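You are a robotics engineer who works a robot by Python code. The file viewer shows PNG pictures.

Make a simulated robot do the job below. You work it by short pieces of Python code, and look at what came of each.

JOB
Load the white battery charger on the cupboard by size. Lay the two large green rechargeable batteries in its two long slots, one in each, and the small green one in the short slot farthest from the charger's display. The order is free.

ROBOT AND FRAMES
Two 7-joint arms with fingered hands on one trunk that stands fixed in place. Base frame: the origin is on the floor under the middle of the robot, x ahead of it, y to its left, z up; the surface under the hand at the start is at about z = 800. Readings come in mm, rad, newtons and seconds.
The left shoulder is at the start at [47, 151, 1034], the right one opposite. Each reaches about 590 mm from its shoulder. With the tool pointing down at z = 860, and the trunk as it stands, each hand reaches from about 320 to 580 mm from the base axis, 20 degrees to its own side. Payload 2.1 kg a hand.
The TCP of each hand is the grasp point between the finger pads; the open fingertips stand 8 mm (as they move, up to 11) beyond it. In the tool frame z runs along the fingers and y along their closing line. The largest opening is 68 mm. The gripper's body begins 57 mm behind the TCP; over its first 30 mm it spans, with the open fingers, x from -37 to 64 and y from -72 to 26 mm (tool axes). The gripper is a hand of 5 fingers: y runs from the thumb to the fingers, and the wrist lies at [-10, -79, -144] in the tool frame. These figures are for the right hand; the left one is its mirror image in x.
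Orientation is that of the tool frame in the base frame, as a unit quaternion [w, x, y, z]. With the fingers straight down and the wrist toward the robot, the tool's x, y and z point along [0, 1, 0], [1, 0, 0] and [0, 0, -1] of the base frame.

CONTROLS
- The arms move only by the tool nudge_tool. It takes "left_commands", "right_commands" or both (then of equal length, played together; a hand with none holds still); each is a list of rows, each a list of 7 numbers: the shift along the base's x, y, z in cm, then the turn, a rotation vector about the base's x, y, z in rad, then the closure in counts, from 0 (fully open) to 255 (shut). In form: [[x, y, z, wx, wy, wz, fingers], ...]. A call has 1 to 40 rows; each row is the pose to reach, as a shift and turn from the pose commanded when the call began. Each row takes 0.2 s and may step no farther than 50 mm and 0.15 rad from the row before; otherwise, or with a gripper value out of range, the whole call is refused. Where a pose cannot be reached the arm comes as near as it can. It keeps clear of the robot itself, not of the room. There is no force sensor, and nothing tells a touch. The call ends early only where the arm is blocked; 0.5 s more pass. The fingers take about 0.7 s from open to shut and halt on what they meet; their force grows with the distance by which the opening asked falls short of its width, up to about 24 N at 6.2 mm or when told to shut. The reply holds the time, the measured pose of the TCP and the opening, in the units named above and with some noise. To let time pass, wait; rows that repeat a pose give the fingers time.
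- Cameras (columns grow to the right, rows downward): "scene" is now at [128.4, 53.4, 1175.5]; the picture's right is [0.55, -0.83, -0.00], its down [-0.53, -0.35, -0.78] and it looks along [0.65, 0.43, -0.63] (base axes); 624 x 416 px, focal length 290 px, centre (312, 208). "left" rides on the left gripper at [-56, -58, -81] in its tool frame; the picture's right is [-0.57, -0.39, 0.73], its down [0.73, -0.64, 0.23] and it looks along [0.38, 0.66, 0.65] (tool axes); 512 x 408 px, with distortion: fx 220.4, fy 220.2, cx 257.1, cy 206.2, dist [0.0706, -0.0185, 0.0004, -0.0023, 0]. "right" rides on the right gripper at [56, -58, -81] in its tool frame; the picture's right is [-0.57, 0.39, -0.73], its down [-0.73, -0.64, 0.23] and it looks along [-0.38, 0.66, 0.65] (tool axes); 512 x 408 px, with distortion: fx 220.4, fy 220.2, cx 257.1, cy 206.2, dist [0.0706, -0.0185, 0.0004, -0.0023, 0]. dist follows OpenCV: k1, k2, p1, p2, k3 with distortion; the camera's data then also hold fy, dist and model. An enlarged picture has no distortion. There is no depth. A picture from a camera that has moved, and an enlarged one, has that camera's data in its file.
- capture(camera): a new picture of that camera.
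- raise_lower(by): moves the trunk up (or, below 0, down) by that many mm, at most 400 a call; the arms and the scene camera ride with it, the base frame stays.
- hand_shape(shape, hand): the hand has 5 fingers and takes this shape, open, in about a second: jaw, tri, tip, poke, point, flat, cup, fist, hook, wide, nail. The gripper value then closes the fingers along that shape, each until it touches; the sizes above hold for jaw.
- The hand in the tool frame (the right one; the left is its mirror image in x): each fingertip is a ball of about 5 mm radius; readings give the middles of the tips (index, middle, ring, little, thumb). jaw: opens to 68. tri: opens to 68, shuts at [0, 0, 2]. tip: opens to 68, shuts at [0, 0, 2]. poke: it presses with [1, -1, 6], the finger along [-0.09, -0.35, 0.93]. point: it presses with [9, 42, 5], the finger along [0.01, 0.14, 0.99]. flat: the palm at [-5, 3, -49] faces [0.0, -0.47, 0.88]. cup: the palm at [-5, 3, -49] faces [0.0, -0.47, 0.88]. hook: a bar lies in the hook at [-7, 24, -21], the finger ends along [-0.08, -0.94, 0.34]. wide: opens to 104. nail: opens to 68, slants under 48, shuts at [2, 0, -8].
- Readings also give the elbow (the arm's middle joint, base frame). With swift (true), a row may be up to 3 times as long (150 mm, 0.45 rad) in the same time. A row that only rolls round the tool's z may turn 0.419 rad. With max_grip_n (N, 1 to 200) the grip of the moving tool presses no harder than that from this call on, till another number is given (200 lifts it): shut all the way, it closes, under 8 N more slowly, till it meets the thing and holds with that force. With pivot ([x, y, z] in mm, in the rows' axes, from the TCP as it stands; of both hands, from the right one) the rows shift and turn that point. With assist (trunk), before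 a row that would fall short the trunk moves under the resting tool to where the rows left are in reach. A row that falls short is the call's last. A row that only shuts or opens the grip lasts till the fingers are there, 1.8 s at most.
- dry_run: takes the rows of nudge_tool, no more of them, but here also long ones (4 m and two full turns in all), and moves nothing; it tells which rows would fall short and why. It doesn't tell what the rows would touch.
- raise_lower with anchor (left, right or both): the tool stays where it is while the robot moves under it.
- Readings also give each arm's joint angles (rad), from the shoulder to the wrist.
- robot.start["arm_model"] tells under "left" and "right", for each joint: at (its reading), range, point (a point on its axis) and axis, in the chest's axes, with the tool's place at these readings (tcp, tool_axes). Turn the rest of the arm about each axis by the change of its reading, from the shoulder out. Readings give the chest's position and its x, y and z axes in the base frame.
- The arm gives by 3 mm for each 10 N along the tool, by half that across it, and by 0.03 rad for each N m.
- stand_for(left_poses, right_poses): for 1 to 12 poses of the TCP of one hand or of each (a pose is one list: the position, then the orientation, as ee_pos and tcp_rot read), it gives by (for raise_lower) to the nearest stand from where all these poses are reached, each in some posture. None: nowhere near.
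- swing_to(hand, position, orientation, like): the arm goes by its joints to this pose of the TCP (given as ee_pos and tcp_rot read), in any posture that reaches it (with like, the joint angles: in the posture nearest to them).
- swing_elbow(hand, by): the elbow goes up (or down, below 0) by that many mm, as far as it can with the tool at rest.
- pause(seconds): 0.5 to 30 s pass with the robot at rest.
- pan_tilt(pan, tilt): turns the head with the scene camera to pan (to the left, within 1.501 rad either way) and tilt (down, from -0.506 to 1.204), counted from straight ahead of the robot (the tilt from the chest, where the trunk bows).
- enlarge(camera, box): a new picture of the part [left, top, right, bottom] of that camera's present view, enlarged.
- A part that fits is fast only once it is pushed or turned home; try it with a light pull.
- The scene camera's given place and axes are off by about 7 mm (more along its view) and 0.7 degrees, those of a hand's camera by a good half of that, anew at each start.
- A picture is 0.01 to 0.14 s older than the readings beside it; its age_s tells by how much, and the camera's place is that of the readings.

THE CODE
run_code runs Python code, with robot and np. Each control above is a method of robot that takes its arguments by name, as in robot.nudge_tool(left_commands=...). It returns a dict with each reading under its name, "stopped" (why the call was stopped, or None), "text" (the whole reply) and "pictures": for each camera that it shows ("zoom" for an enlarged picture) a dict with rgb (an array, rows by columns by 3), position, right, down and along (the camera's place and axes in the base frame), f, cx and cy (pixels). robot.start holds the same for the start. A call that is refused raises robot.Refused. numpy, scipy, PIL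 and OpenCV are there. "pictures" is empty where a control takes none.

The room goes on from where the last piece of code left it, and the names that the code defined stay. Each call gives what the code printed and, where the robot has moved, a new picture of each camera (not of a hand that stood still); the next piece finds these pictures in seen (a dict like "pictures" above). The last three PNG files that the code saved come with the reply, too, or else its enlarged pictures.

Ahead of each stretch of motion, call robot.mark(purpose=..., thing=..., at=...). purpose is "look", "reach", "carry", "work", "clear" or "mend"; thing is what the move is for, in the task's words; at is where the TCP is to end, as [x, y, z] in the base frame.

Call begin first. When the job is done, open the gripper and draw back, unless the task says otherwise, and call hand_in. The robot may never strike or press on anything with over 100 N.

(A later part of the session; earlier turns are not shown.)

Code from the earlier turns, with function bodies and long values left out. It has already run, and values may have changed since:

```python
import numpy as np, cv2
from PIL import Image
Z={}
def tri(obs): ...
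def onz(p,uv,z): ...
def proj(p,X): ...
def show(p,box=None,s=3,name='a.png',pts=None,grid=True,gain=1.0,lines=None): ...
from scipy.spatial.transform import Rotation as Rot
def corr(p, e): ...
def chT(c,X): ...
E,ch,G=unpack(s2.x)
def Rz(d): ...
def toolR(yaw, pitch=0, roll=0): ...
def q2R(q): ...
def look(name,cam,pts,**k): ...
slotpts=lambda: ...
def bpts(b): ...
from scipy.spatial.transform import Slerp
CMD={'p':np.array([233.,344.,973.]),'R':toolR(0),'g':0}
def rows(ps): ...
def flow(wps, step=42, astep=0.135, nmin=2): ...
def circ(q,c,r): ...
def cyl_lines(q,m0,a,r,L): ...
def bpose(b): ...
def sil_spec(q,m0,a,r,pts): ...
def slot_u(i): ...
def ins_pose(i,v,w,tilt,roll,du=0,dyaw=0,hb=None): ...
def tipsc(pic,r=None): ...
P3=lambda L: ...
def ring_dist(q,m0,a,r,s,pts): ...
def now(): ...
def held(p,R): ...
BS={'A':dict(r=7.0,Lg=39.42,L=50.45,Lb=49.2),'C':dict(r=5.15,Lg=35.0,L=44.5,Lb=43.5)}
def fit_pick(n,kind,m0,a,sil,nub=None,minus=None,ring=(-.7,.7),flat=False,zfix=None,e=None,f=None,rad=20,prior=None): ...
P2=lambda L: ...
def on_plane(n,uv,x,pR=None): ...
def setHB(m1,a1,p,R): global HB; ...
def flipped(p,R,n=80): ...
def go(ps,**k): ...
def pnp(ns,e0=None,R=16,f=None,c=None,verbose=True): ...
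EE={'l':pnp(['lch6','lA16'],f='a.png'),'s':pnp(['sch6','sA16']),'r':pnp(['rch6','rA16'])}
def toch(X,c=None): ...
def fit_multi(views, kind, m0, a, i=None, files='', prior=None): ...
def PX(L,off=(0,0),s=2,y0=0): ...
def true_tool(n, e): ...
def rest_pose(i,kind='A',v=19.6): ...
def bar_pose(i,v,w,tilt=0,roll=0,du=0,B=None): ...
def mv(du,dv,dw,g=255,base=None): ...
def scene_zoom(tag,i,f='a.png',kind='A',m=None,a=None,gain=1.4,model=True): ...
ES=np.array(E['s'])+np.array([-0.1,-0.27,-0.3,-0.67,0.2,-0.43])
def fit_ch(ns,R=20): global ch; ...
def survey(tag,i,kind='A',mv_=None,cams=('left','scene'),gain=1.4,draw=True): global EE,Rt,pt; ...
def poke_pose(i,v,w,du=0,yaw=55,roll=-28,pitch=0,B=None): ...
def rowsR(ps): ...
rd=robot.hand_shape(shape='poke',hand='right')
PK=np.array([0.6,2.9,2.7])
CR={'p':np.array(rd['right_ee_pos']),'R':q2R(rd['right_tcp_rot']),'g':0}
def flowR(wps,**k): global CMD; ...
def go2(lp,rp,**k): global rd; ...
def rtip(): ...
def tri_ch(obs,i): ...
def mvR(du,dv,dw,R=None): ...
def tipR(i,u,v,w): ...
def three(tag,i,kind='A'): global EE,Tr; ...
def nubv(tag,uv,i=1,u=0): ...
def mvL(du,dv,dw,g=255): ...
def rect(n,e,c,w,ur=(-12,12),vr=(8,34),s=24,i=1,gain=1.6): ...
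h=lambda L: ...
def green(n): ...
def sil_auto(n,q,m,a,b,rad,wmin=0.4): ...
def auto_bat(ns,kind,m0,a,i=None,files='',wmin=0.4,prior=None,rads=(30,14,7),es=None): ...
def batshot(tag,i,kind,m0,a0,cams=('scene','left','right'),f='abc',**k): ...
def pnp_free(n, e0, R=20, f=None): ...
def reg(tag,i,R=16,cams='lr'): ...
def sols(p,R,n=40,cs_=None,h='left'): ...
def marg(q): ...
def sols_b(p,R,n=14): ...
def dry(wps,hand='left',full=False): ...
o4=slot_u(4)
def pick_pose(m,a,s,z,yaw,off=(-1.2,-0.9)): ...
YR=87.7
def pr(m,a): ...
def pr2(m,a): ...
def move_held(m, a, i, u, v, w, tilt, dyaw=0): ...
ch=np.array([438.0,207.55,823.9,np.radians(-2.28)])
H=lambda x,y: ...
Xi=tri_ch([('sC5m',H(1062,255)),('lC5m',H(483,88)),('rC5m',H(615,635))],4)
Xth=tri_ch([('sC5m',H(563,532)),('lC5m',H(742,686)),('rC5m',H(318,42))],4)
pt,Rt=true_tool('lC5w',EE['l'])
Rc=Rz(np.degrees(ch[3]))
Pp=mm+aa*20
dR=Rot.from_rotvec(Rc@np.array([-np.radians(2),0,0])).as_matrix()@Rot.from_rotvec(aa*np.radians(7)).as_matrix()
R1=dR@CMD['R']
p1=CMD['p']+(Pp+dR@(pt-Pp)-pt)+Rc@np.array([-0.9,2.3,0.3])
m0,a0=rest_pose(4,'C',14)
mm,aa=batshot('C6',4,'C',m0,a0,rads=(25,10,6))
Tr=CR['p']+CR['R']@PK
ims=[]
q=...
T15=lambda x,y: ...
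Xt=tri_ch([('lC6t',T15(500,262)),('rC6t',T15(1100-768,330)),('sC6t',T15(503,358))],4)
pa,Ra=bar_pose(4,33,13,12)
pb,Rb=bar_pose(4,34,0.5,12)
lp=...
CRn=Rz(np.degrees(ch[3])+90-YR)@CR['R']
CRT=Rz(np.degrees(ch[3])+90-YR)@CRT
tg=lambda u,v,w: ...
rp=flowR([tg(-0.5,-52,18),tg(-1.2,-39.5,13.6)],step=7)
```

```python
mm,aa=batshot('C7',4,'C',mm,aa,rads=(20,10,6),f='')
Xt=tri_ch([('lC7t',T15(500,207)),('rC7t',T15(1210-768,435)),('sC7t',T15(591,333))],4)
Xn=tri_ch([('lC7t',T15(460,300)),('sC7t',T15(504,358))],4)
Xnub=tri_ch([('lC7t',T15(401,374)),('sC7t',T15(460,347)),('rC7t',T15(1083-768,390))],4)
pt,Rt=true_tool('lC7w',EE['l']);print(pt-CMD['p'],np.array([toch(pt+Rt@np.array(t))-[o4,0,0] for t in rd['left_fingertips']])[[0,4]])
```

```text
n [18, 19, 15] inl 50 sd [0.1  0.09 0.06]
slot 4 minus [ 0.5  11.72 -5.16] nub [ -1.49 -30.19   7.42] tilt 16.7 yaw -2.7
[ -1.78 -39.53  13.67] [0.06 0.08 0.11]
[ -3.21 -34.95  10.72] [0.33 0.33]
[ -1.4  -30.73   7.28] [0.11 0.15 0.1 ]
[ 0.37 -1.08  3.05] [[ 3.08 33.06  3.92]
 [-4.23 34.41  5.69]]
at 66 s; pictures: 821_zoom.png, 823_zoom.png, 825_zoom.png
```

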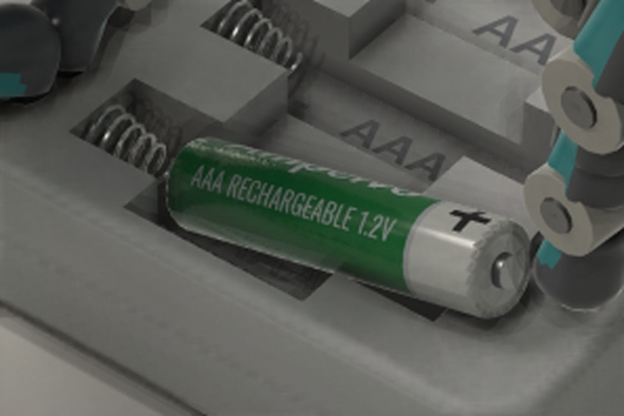

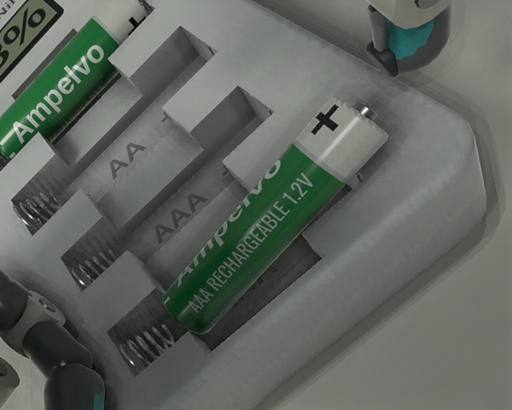

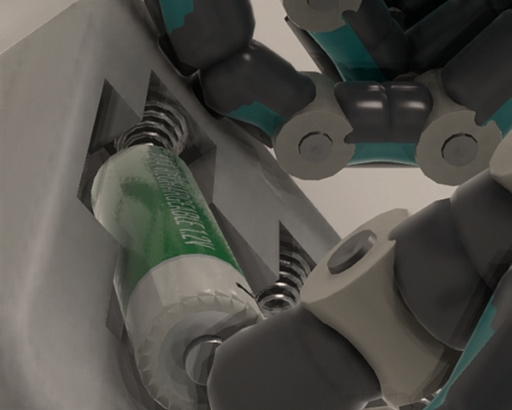

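```python
CRT=Xt-CR['p']
wp=[(-1.5,-35.0,13.1),(-1.3,-31.6,12.6),(-1.0,-28.5,12.2),(-0.5,-25.0,12.0),(0,-22.2,11.4)]
rp=[tipR(4,*w) for w in wp]
robot.mark(purpose='work',thing='small green battery in the short slot farthest from the display',at=list(map(float,rp[-1][0])))
go2(None,rp)
chF=ch.copy()
three('C8',4,'C')
m0,a0=rest_pose(4,'C',19)
mm,aa=auto_bat([c+'C8b' for c in 'slr' if look(c+'C8b',{'s':'scene','l':'left','r':'right'}[c],chT(ch,[[o4+11,29,0],[o4+11,-33,17],[o4-9,29,0],[o4-9,-33,0]]),pad=1.03,minw=45) is not None],'C',m0,a0,4,rads=(25,10,6))
```

```text
stopped None t 68.0 rows 5
right [392.0, 187.2, 835.6] err [-1.99 -2.95  1.41] rot [ 0.83 -0.24  4.94] open 0.3 tips [2.1, -1.7, 0.5] [4.6, -2.2, -27.5] q [2.014, -0.058, -2.077, 1.154, -2.798, -0.415, -1.606] elbow [272.6, -115.7, 974.6]
charger [438.8  209.75] -5.18 moved [0.08 1.73] -0.94 inl 43 49
['lC8w'] de [-0.23 -0.09  0.59 -1.66  0.95 -0.01] n 69 inl 67
['rC8w'] de [-0.37  1.3  -0.76  2.64 -1.98  5.54] n 30 inl 28
right tip (commanded) [  0.45 -24.71  11.4 ]
n [17, 18, 16] inl 48 sd [0.12 0.1  0.07]
slot 4 minus [-0.12 17.57 -5.  ] nub [  0.86 -24.89   5.73] tilt 14.2 yaw 1.3
at 68 s; pictures: scene, right, a.png, b.png, c.png
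```

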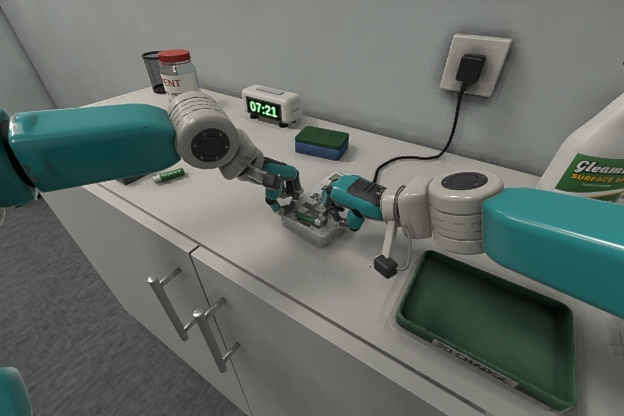

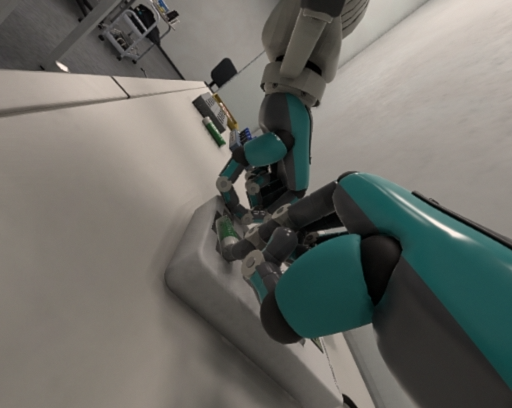

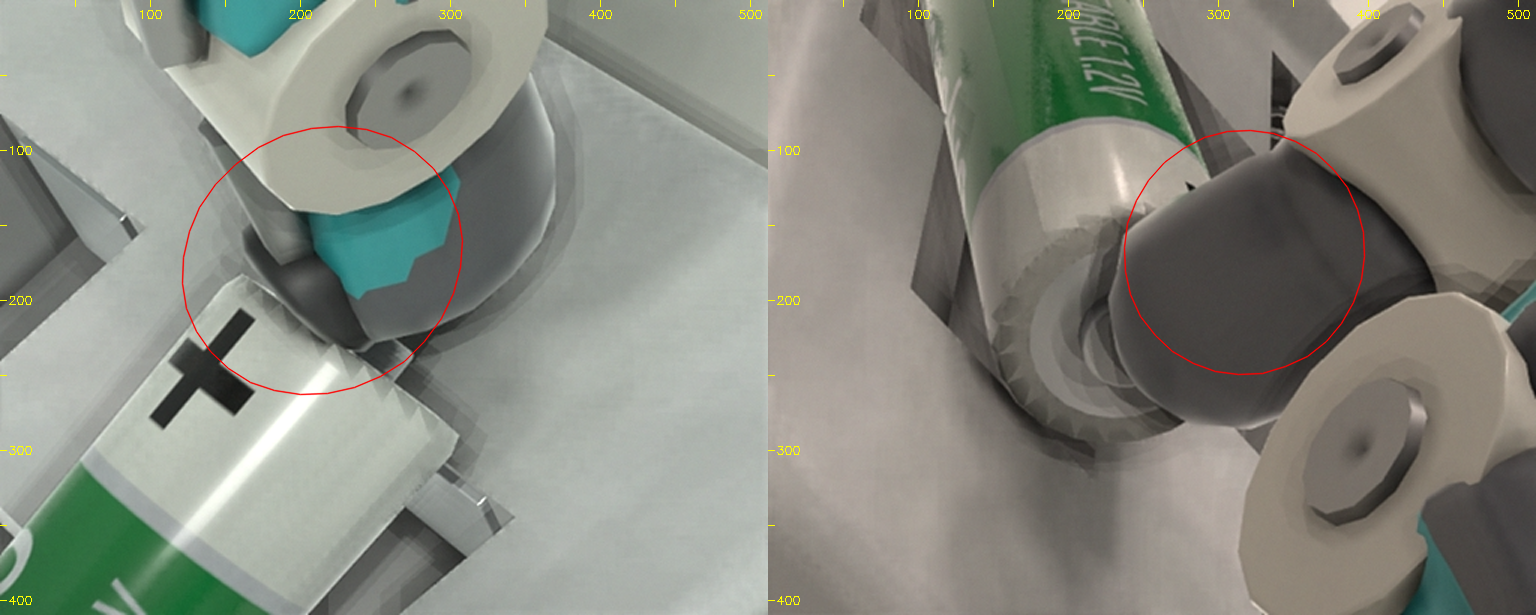

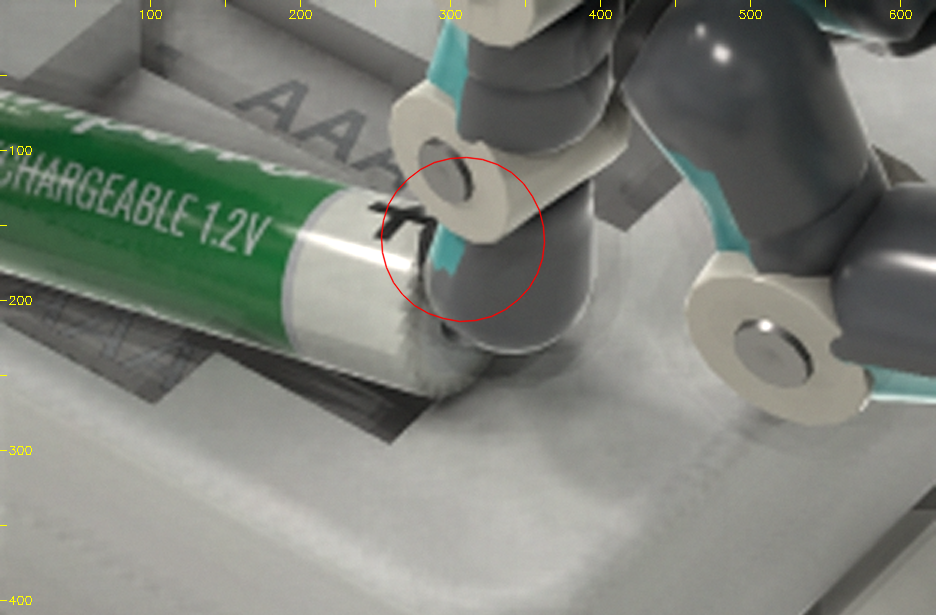

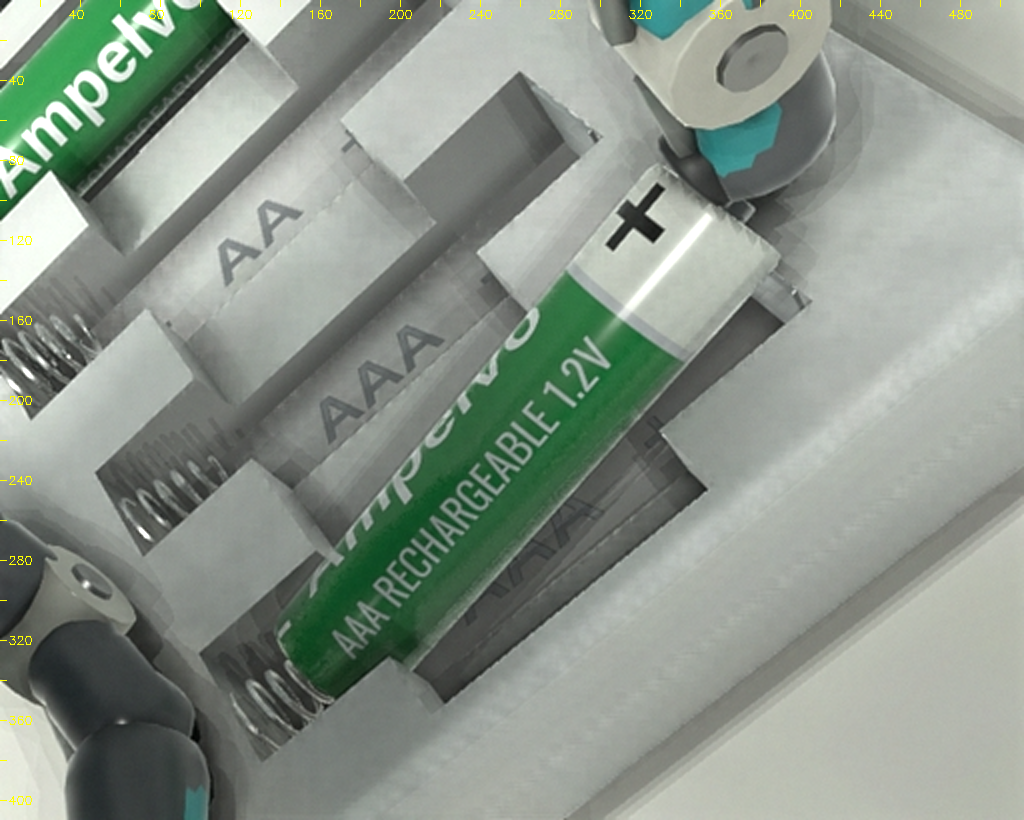

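```python
wp=[(0.3,-24.2,11.3),(0,-22.3,10.8),(-0.3,-21.5,9.2),(-0.3,-21.3,7.0)]
rp=[tipR(4,*w) for w in wp];lp=[mv(0,0,-1.5)]
robot.mark(purpose='work',thing='small green battery in the short slot farthest from the display',at=list(map(float,rp[-1][0])))
go2(lp,rp)
three('C9',4,'C')
def bshot(tag,i,kind,m0,a0,files='',**k):
    o=slot_u(i);hl=BS[kind]['L']/2+2.6;ns=[]
    for cam in ('scene','left','right'): n=cam[0]+tag+'b';look(n,cam,chT(ch,[[o+11,hl+5,0],[o+11,-hl-9,17],[o-9,hl+5,0],[o-9,-hl-9,0]]),pad=1.03,minw=45);ns.append(n)
    return auto_bat(ns,kind,m0,a0,i,files,**k)
def guess(i,v,w,tilt): t=np.radians(tilt);return chT(ch,[slot_u(i),v,w])[0],Rz(np.degrees(ch[3]))@np.array([0,-np.cos(t),np.sin(t)])
mm,aa=bshot('C9',4,'C',*guess(4,20.5,-4.9,6.5),rads=(25,10,6),wmin=-1)
```

```text
stopped None t 69.2 rows 4
left [395.3, 245.7, 819.0] err [ 0.62 -0.16  3.58] rot [-0.37 -1.46  1.39] open 0.0 tips [-2.8, 1.4, -8.0] [-1.2, -3.9, -8.3] q [-0.585, 1.824, 0.763, 1.869, 1.62, -0.826, 0.518] elbow [125.8, 358.8, 970.2]
right [391.7, 191.6, 830.3] err [-1.85 -2.02  0.51] rot [ 0.83 -0.24  4.94] open 0.3 tips [2.2, -3.1, 0.1] [4.6, -2.2, -27.5] q [1.993, -0.079, -2.079, 1.126, -2.798, -0.417, -1.613] elbow [275.6, -109.4, 969.3]
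charger [438.96 210.19] -4.94 moved [0.16 0.44] 0.23 inl 36 39
['lC9w'] de [ 0.   -0.26 -0.31 -2.31  0.04  0.65] n 70 inl 66
['rC9w'] de [ 1.5  -0.08 -0.02 -0.68  1.71  0.49] n 27 inl 23
right tip (commanded) [ -0.51 -21.56   7.  ]
n [15, 15, 16] inl 43 sd [0.21 0.15 0.12]
slot 4 minus [-0.09 19.58 -5.41] nub [  0.06 -23.87   0.13] tilt 7.3 yaw 0.2
at 69 s; pictures: scene, right, a.png, b.png, c.png
```

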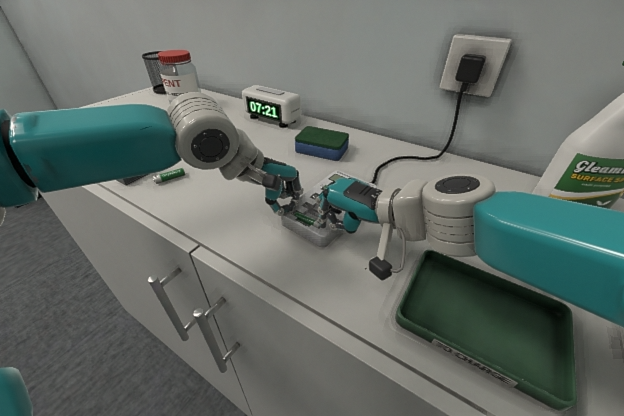

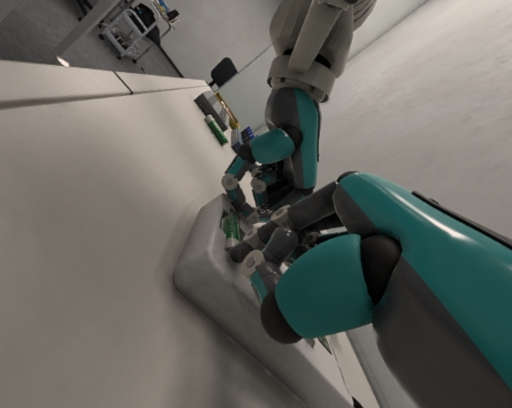

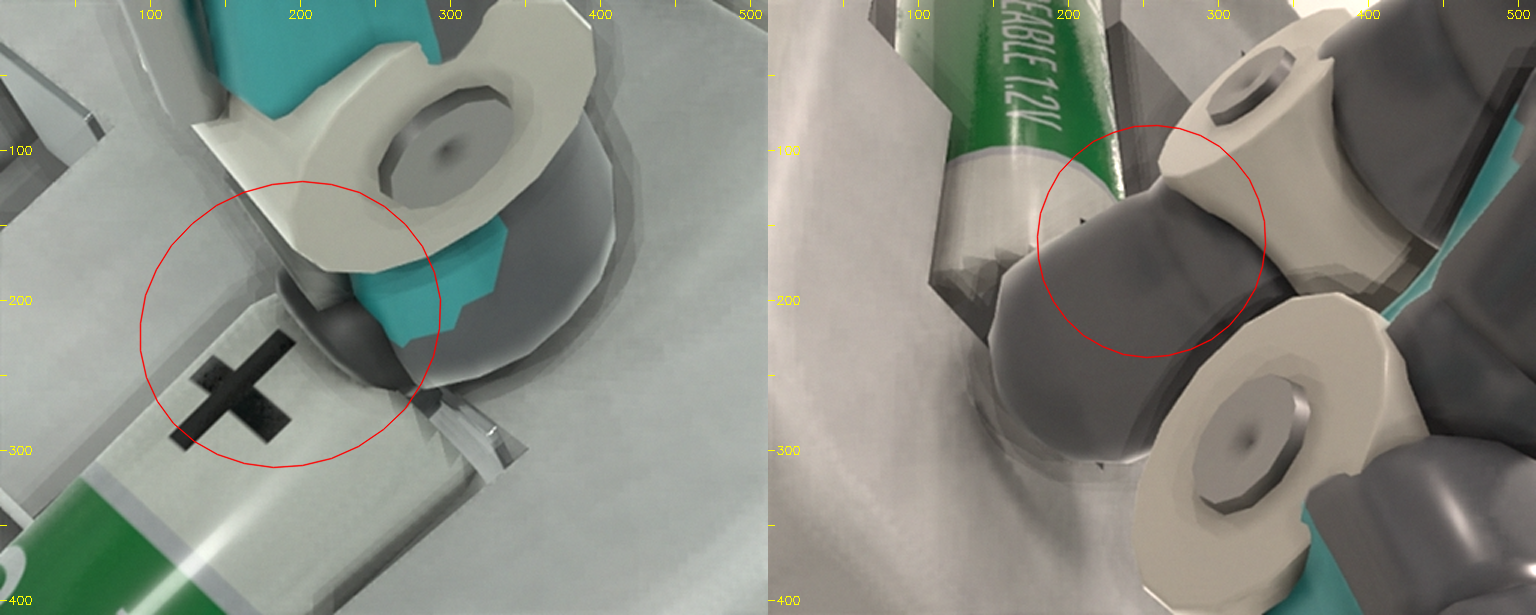

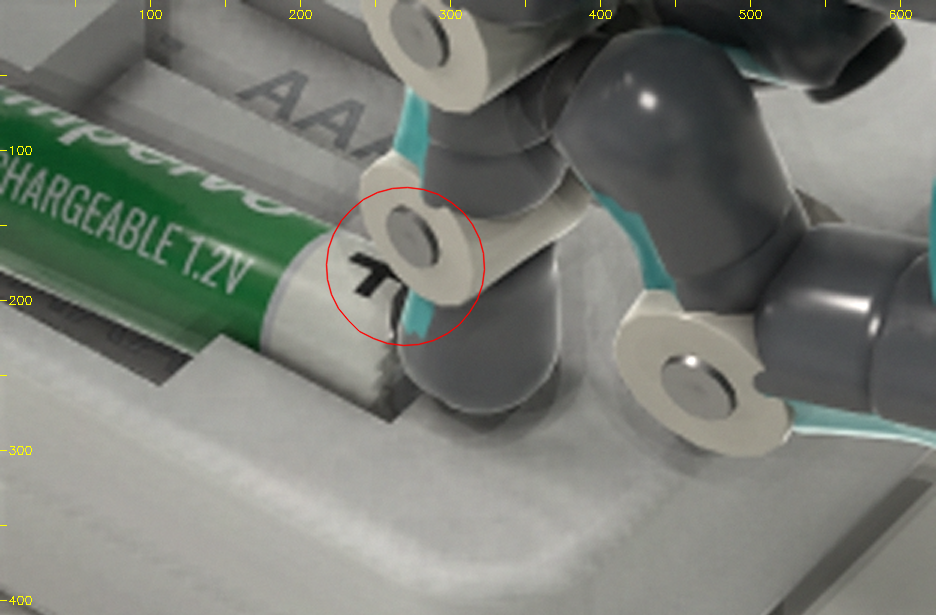

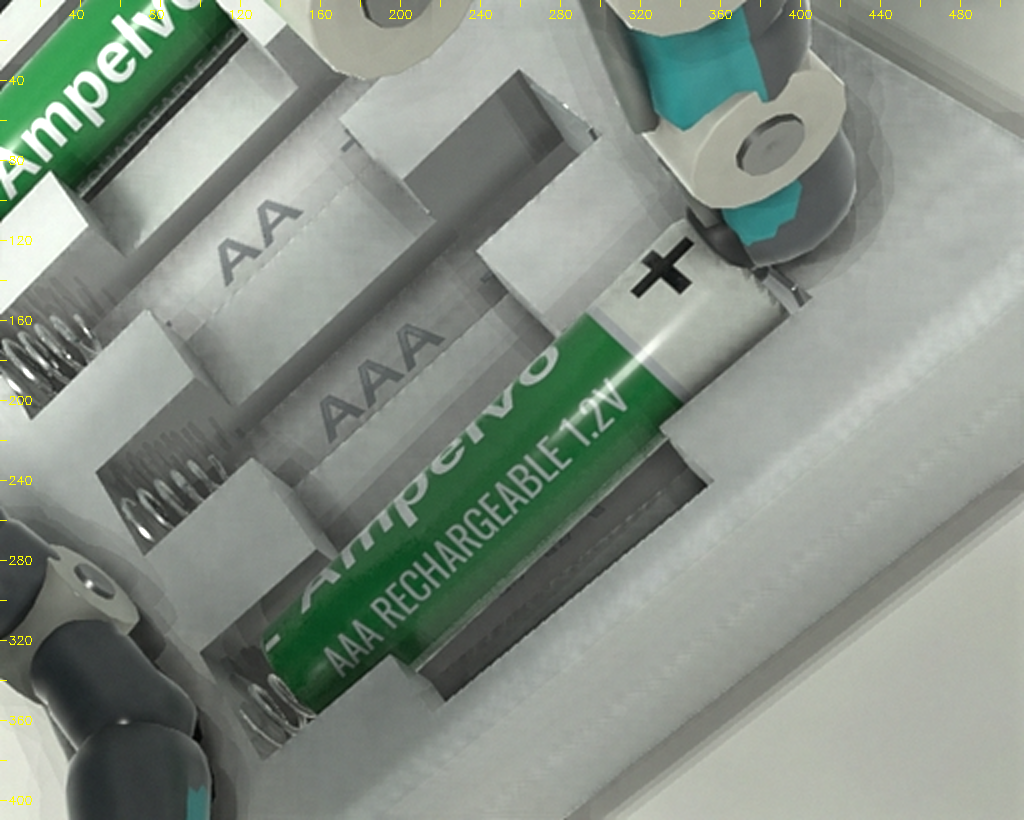

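```python
wp=[(-0.5,-21.4,5.2),(-0.5,-25,4.8),(-0.5,-29,5.8),(-0.3,-29.5,9.5),(0,-26,12.3),(0,-19,12.0)]
rp=[tipR(4,*w) for w in wp]
robot.mark(purpose='work',thing='small green battery in the short slot farthest from the display',at=list(map(float,tipR(4,0,-18.5,3)[0])))
go2(None,rp)
three('C10',4,'C')
mm,aa=bshot('C10',4,'C',*guess(4,20,-4.9,5),rads=(25,10,6),wmin=-1)
```

```text
stopped None t 70.9 rows 6
right [391.1, 194.1, 835.7] err [-3.18 -2.02  0.91] rot [ 3.26 -1.7   2.42] open 0.3 tips [2.0, -1.4, 1.9] [4.6, -2.2, -27.5] q [2.009, -0.089, -2.08, 1.114, -2.793, -0.422, -1.599] elbow [271.5, -108.2, 972.5]
charger [439.06 210.2 ] -4.83 moved [0.1  0.01] 0.11 inl 42 50
['lC10w'] de [ 0.08  0.12  0.21  0.53 -1.23 -1.83] n 68 inl 61
['rC10w'] de [-0.83 -0.32 -0.55 -0.27 -3.98 -2.69] n 32 inl 30
right tip (commanded) [ -0.13 -18.92  12.  ]
n [13, 13, 15] inl 36 sd [0.22 0.16 0.17]
slot 4 minus [ 0.16 19.59 -5.73] nub [ -0.18 -23.98  -1.28] tilt 5.8 yaw -0.4
at 71 s; pictures: scene, right, a.png, b.png, c.png
```

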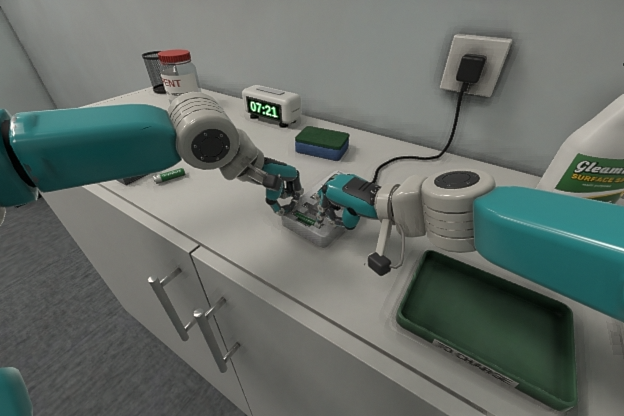

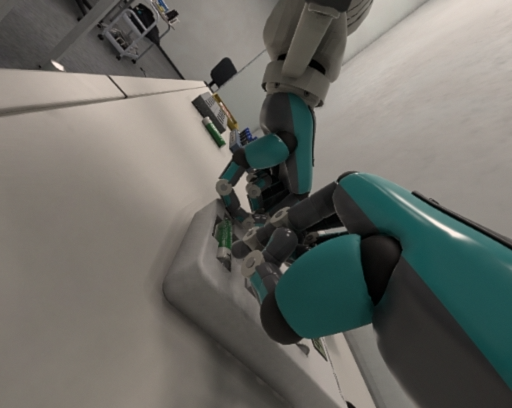

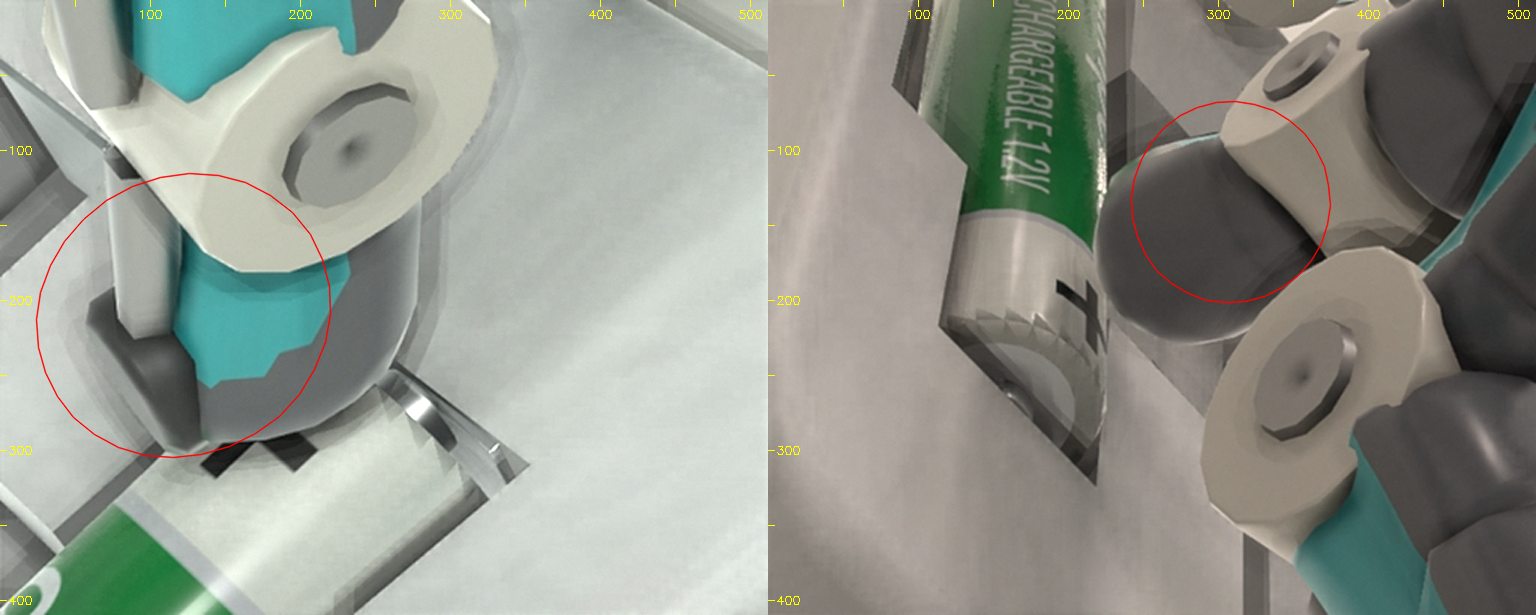

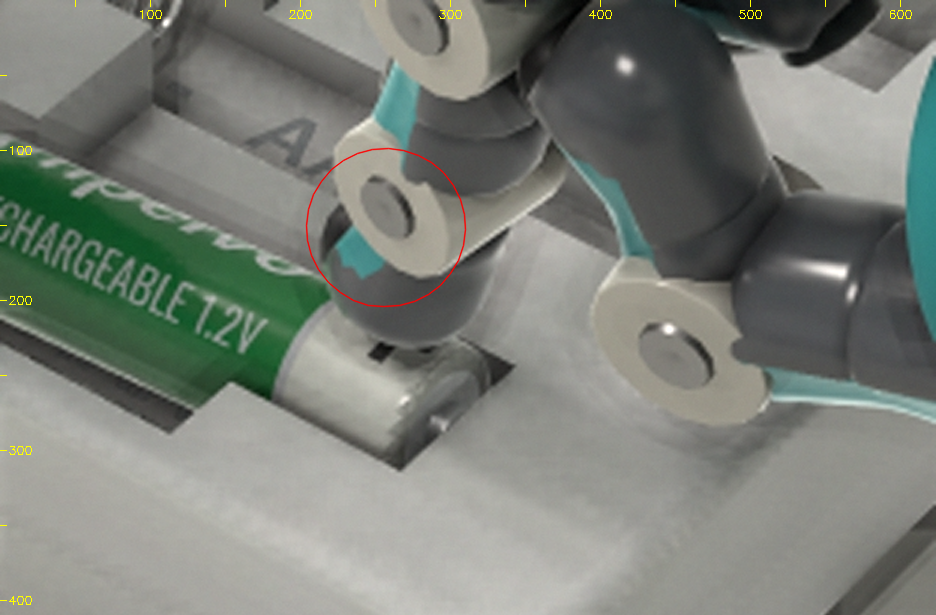

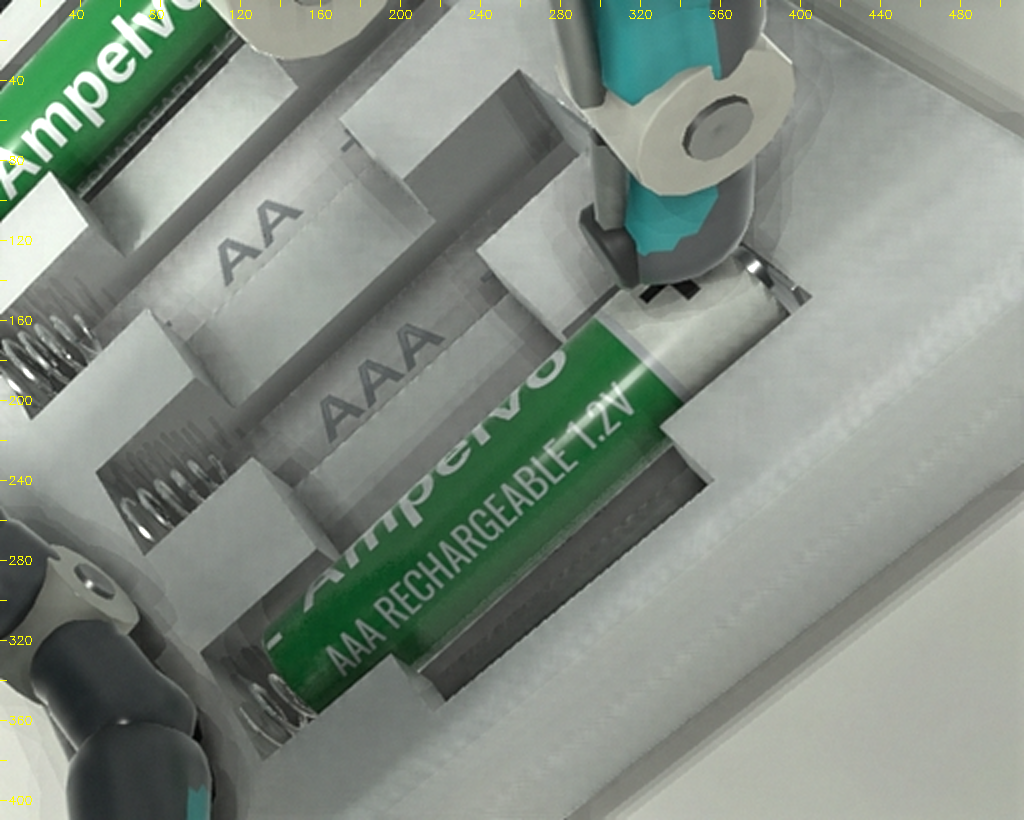

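```python
wp=[(0,-17,9.5),(0,-16.8,6.2),(0,-16.8,3.6)]
rp=[tipR(4,*w) for w in wp]
robot.mark(purpose='work',thing='small green battery in the short slot farthest from the display',at=list(map(float,rp[-1][0])))
go2(None,rp)
reg('C11',4)
mm,aa=bshot('C11',4,'C',*guess(4,20,-4.7,0),rads=(20,10,6),wmin=-1.5,files='abc')
```

```text
stopped None t 72.0 rows 3
right [394.0, 194.4, 828.1] err [-0.59 -3.82  1.71] rot [ 3.26 -1.7   2.42] open 0.3 tips [2.2, 0.2, 1.7] [4.6, -2.2, -27.5] q [1.977, -0.101, -2.08, 1.089, -2.796, -0.428, -1.616] elbow [276.4, -108.3, 967.2]
charger [438.89 210.06] -4.94 moved [-0.17 -0.13] -0.11 inl 39 40
['lC11w'] de [-0.41 -1.6  -1.83 -8.29  2.42  3.89] n 64 inl 58
['rC11w'] de [ 1.73 -1.44  1.12  1.15  0.44 -1.8 ] n 29 inl 26
n [6, 9, 10] inl 22 sd [0.3  0.13 0.31]
slot 4 minus [-7.91 19.57  0.94] nub [  2.01 -22.54  -5.91] tilt -9.0 yaw 13.3
at 72 s; pictures: scene, right, a.png, b.png, c.png
```

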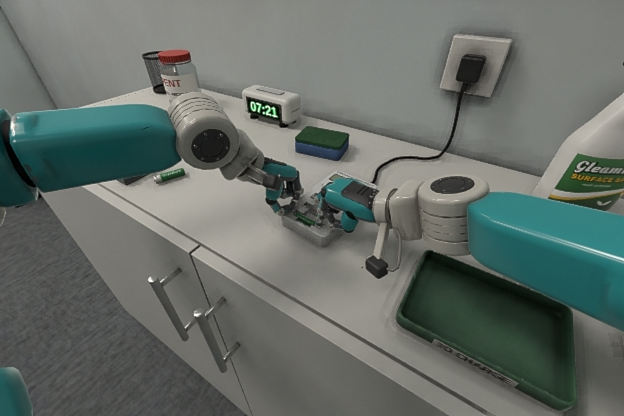

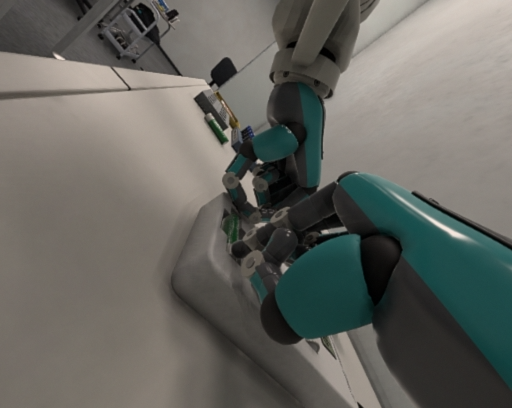

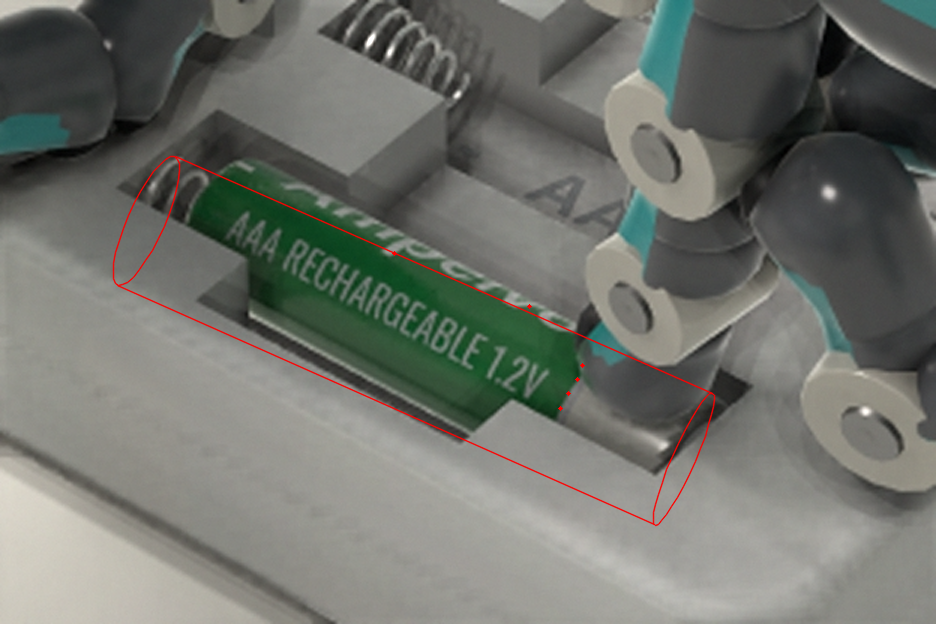

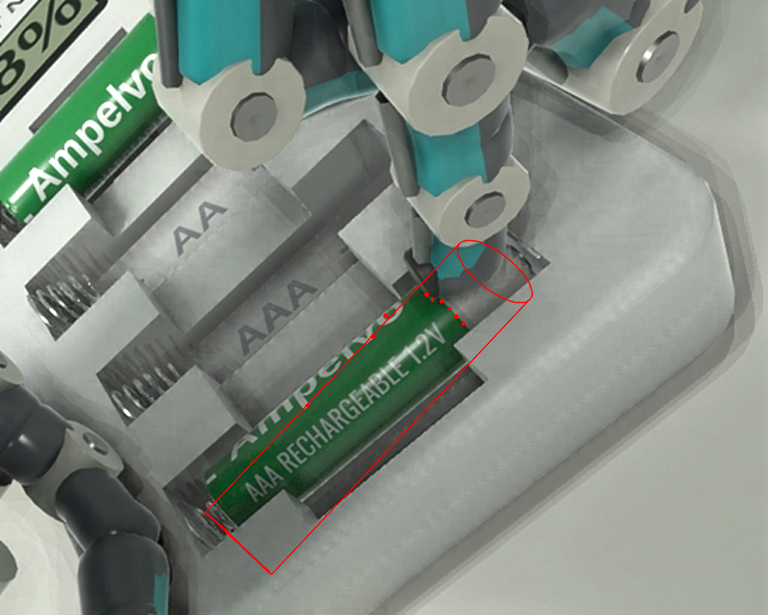

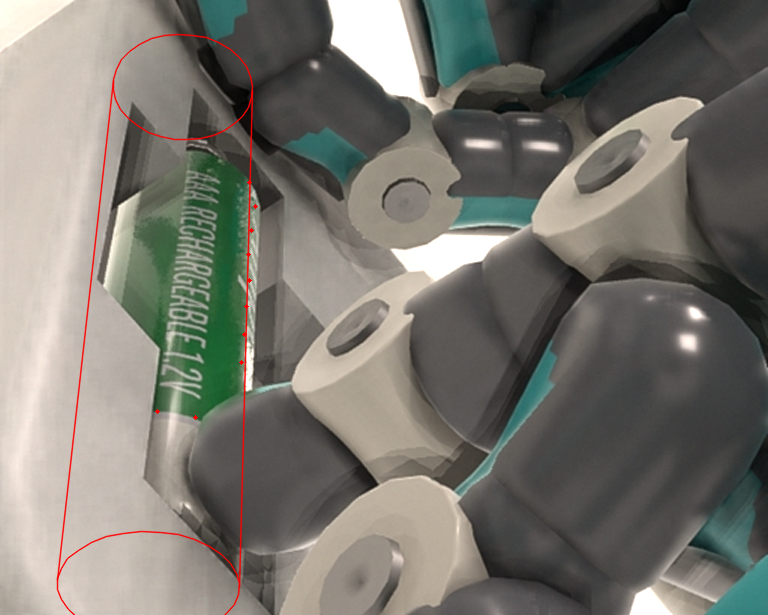

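```python
mg,ag=guess(4,19.8,-4.75,0)
for c,f in zip('slr','abc'):
    q=corr(Z[c+'C11b'],EE[c]);show(Z[c+'C11b'],s=1.5,name=f+'.png',gain=1.4,grid=False,lines=cyl_lines(q,mg,ag,5.05,42.8)+cyl_lines(q,mg,ag,5.05,34.35))
mB,aB=bpose('B')[:2];mB=mB.copy();yB=np.degrees(np.arctan2(aB[1],aB[0]))-90;print(mB,aB,yB)
pB,RB_=pick_pose(mB,aB,24,819,yB);print(pB)
for site in ([380,330],[400,330],[400,310],[420,320]):
  for y1 in (113,125):
    s=np.r_[site,797.5];print(site,y1,end=': ')
    W=[(CMD['p']+[0,0,20],CMD['R'],255),(pB+[10,-60,25],toolR(40),200),(pB,RB_,170),(pB-[0,0,22],RB_,170),(pB+[0,0,5],RB_,255),(s+[0,0,25],toolR(y1),255),(s,toolR(y1),255),(s+[0,0,25],toolR(y1),170),(s+[0,0,25],toolR(y1-90),170),(s+[0,0,25],toolR(y1-180),170),(s,toolR(y1-180),170),(s+[0,0,40],toolR(y1-180),255),(chT(ch,[0,-6,6])[0],Rot.from_rotvec([-.27,0,0]).as_matrix()@toolR(-2,0,0),255),(chT(ch,[0,-6,-5])[0],Rot.from_rotvec([-.27,0,0]).as_matrix()@toolR(-2,0,0),255)]
    ps=[(np.array(w[0],float),w[1],w[2]) for w in W];print(robot.dry_run(left_commands=rows(ps))['text'].split('left fingertips')[0][:500])
```

```text
[392.34 474.37 808.54] [-0.93  0.37  0.  ] 68.41540579514415
[369.23 484.48 819.  ]
[380, 330] 113: every row is in reach

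[380, 330] 125: every row is in reach

[400, 330] 113: every row is in reach

[400, 330] 125: every row is in reach

[400, 310] 113: every row is in reach

[400, 310] 125: every row is in reach

[420, 320] 113: every row is in reach

[420, 320] 125: every row is in reach
at 72 s; pictures: scene, a.png, b.png, c.png
```

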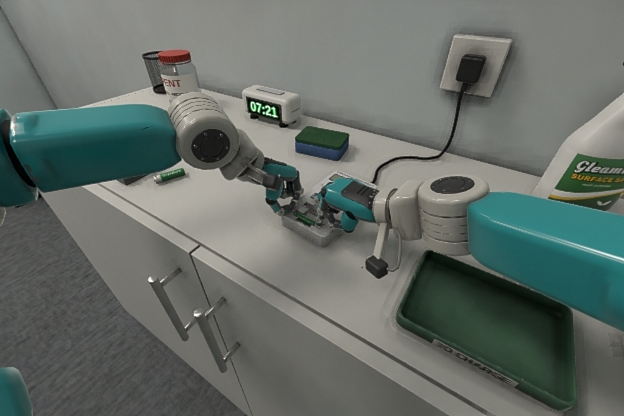

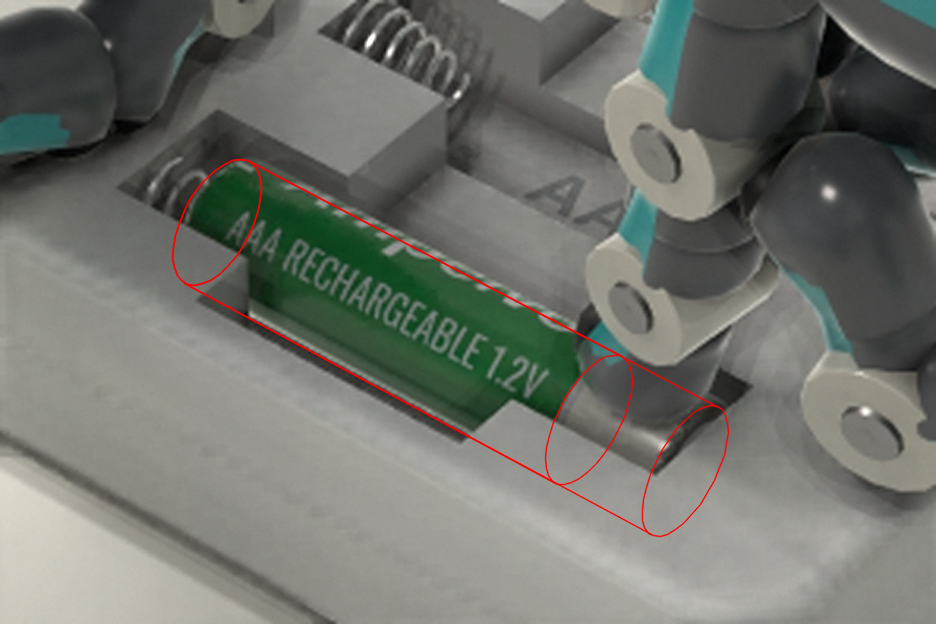

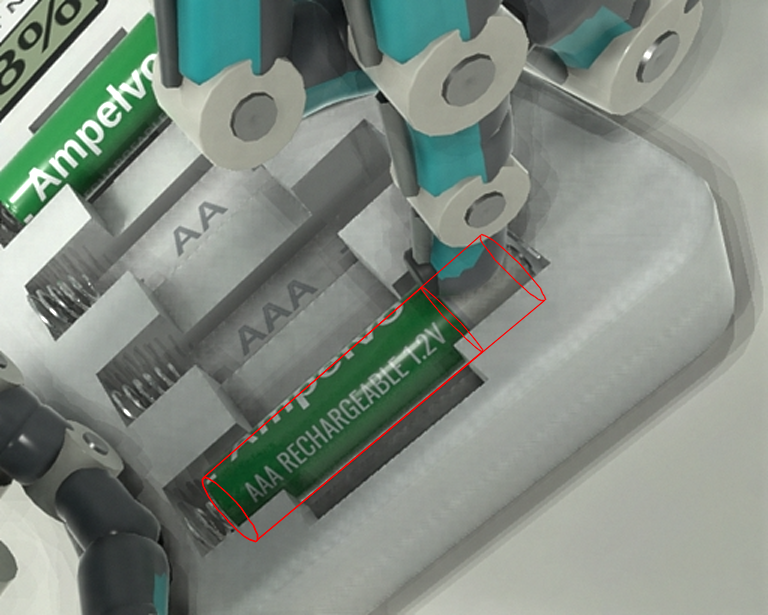

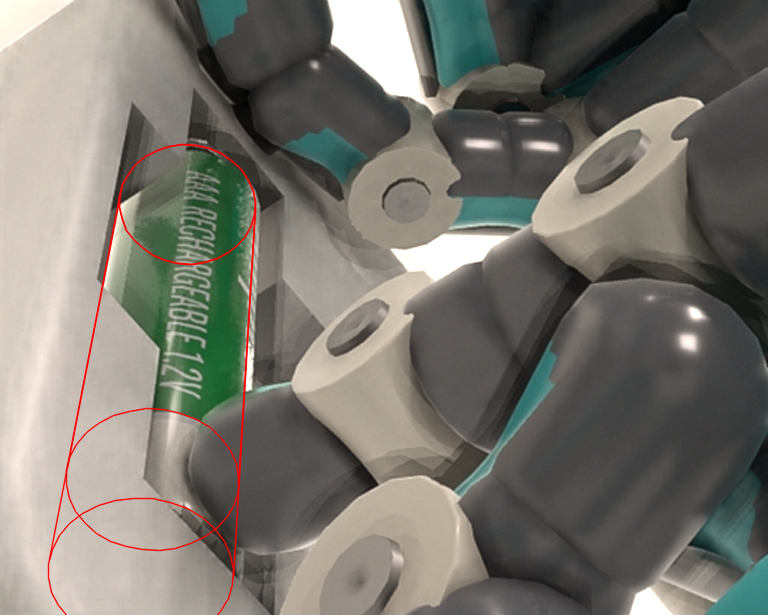

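```python
p=Z['full_scene'];show(p,box=[95,140,200,195],s=10,name='a.png',gain=1.3)
Hc=np.array([[317,528,801],[379,528,801],[379,600,825],[317,600,825],[392,474,801],[345,490,801]])
look('rH','right',Hc,pad=1.2,minw=45);show(Z['rH'],s=2,name='b.png',gain=1.3)
print([k for k in Z if 'B' in k or 'H' in k or 'hold' in k])
```

```text
['sB', 'lB', 'sB1', 'lB1', 'sB2', 'rH']
at 72 s; pictures: a.png, b.png
```

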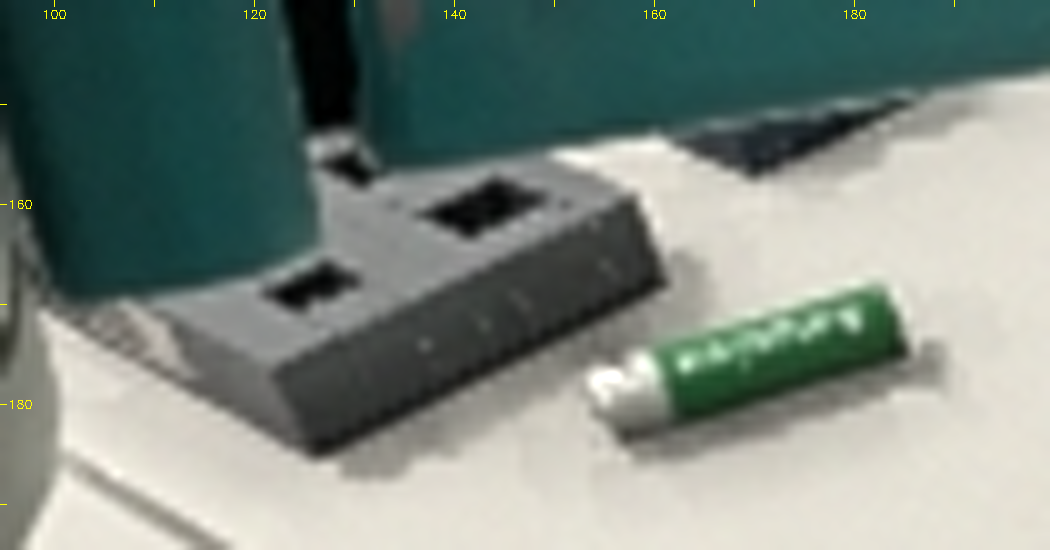

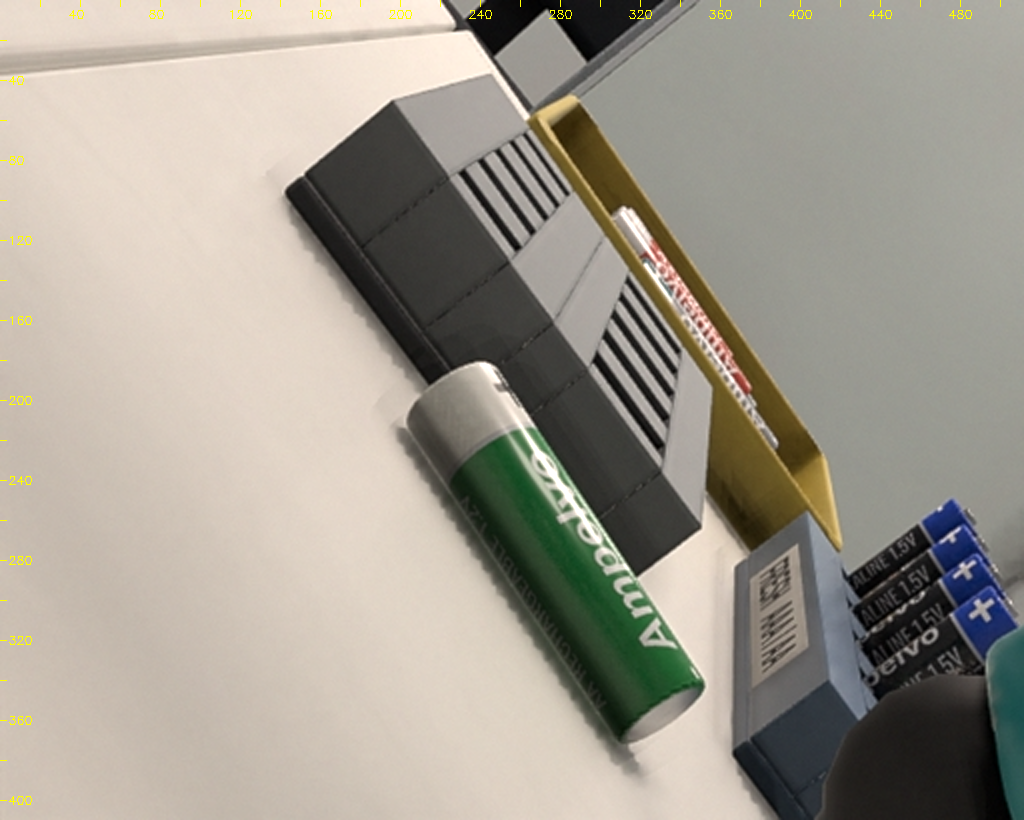

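```python
qs=corr(Z['full_scene'],ES);qr=corr(Z['rH'],EE['r'])
S10=lambda x,y:(95+x/10,140+y/10)
for a_,b_ in ((S10(272,368),H(393,100)),(S10(315,458),H(286,192)),(S10(637,193),H(701,527))):
    X,r_=tri([(qs,a_),(qr,b_)]);print(X,r_,'tool',RB_.T@(X-(pB-[0,0,21.5])))
print(onz(qs,S10(666,285),801),onz(qs,S10(315,458),801))
print(tri([(qs,S10(892,318)),(qr,H(665,710))]))
```

```text
[315.62 527.93 820.83] [0.35683486476721166, 0.35683486476717896] tool [ 65.84  20.67 -23.33]
[316.1  530.2  801.37] [0.6489688395103899, 0.648968839510497] tool [66.23 22.97 -3.87]
[383.39 528.63 820.62] [0.3633702980462696, 0.36337029804622667] tool [  3.08  46.26 -23.12]
[383.66 530.58 801.  ] [317.05 531.64 801.  ]
(array([392.37, 475.49, 808.34]), [0.17911430705985876, 0.17911430706000114])
at 72 s; pictures: none, as the robot has not moved
```

```python
lp=[(CMD['p']+[0,0,10],CMD['R'],255)]
sv=dict(CMD);CMD.update(p=lp[0][0])
lp+=flow([(np.array([390,300,842.]),Rot.from_rotvec([-.12,0,0]).as_matrix()@toolR(14),235),(pB+[4,-55,22],toolR(52),185),(pB,RB_,166)],step=36,astep=0.135);CMD.update(sv)
rp=[(CR['p']+[0,0,10],CR['R'],0)]
sv=dict(CR);CR.update(p=rp[0][0])
dRz=Rot.from_matrix(toolR(90+np.degrees(ch[3]),0,-32)@sv['R'].T).as_matrix();CRT=dRz@CRT;Rn=dRz@sv['R']
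rp+=flowR([(chT(ch,[-36,-42,24])[0]-CRT,Rn,0),(chT(ch,[0,-70,28])[0]-CRT,Rn,0)],step=12);CR.update(sv)
print(len(lp),len(rp))
robot.mark(purpose='reach',thing='second large green battery',at=list(map(float,pB-[0,0,21.5])))
go2(lp,rp)
look('lB3','left',bpts('B'),pad=1.2)
show(Z['lB3'],s=2,name='a.png',gain=1.3,lines=cyl_lines(corr(Z['lB3'],E['l']),mB,aB,6.9,48.5))
look('sB3w','scene',slotpts(),pad=1.2);fit_ch(['sB3w'],R=25);show(Z['sB3w'],s=2,name='b.png',gain=1.3,lines=cyl_lines(corr(Z['sB3w'],ES),*guess(4,19.8,-4.75,0),5.05,42.8)+cyl_lines(corr(Z['sB3w'],ES),guess(1,22.75,-2.7,0)[0]+[1.3,0,0],guess(1,22.75,-2.7,0)[1],6.9,48.5))
```

```text
11 8
stopped None t 75.3 rows 11
left [370.5, 484.1, 819.6] err [ 1.27 -0.38  0.6 ] rot [0.75 3.93 6.64] open 22.8 tips [-1.5, 18.2, -6.6] [-1.6, -17.0, -8.2] q [-0.644, 1.862, 0.719, 1.216, 1.21, -1.216, 1.171] elbow [131.5, 354.8, 971.7]
right [436.8, 137.6, 851.7] err [-0.27 -3.43  0.91] rot [-0.99  2.05 -0.59] open 0.3 tips [0.8, 1.7, 2.3] [4.6, -2.2, -27.5] q [2.059, -0.007, -2.222, 0.972, -2.688, -0.674, -1.63] elbow [273.9, -128.8, 983.4]
charger [438.99 210.16] -4.94 moved [0.1 0.1] 0.0 inl 77 78
at 75 s; pictures: scene, right, left, a.png, b.png
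```

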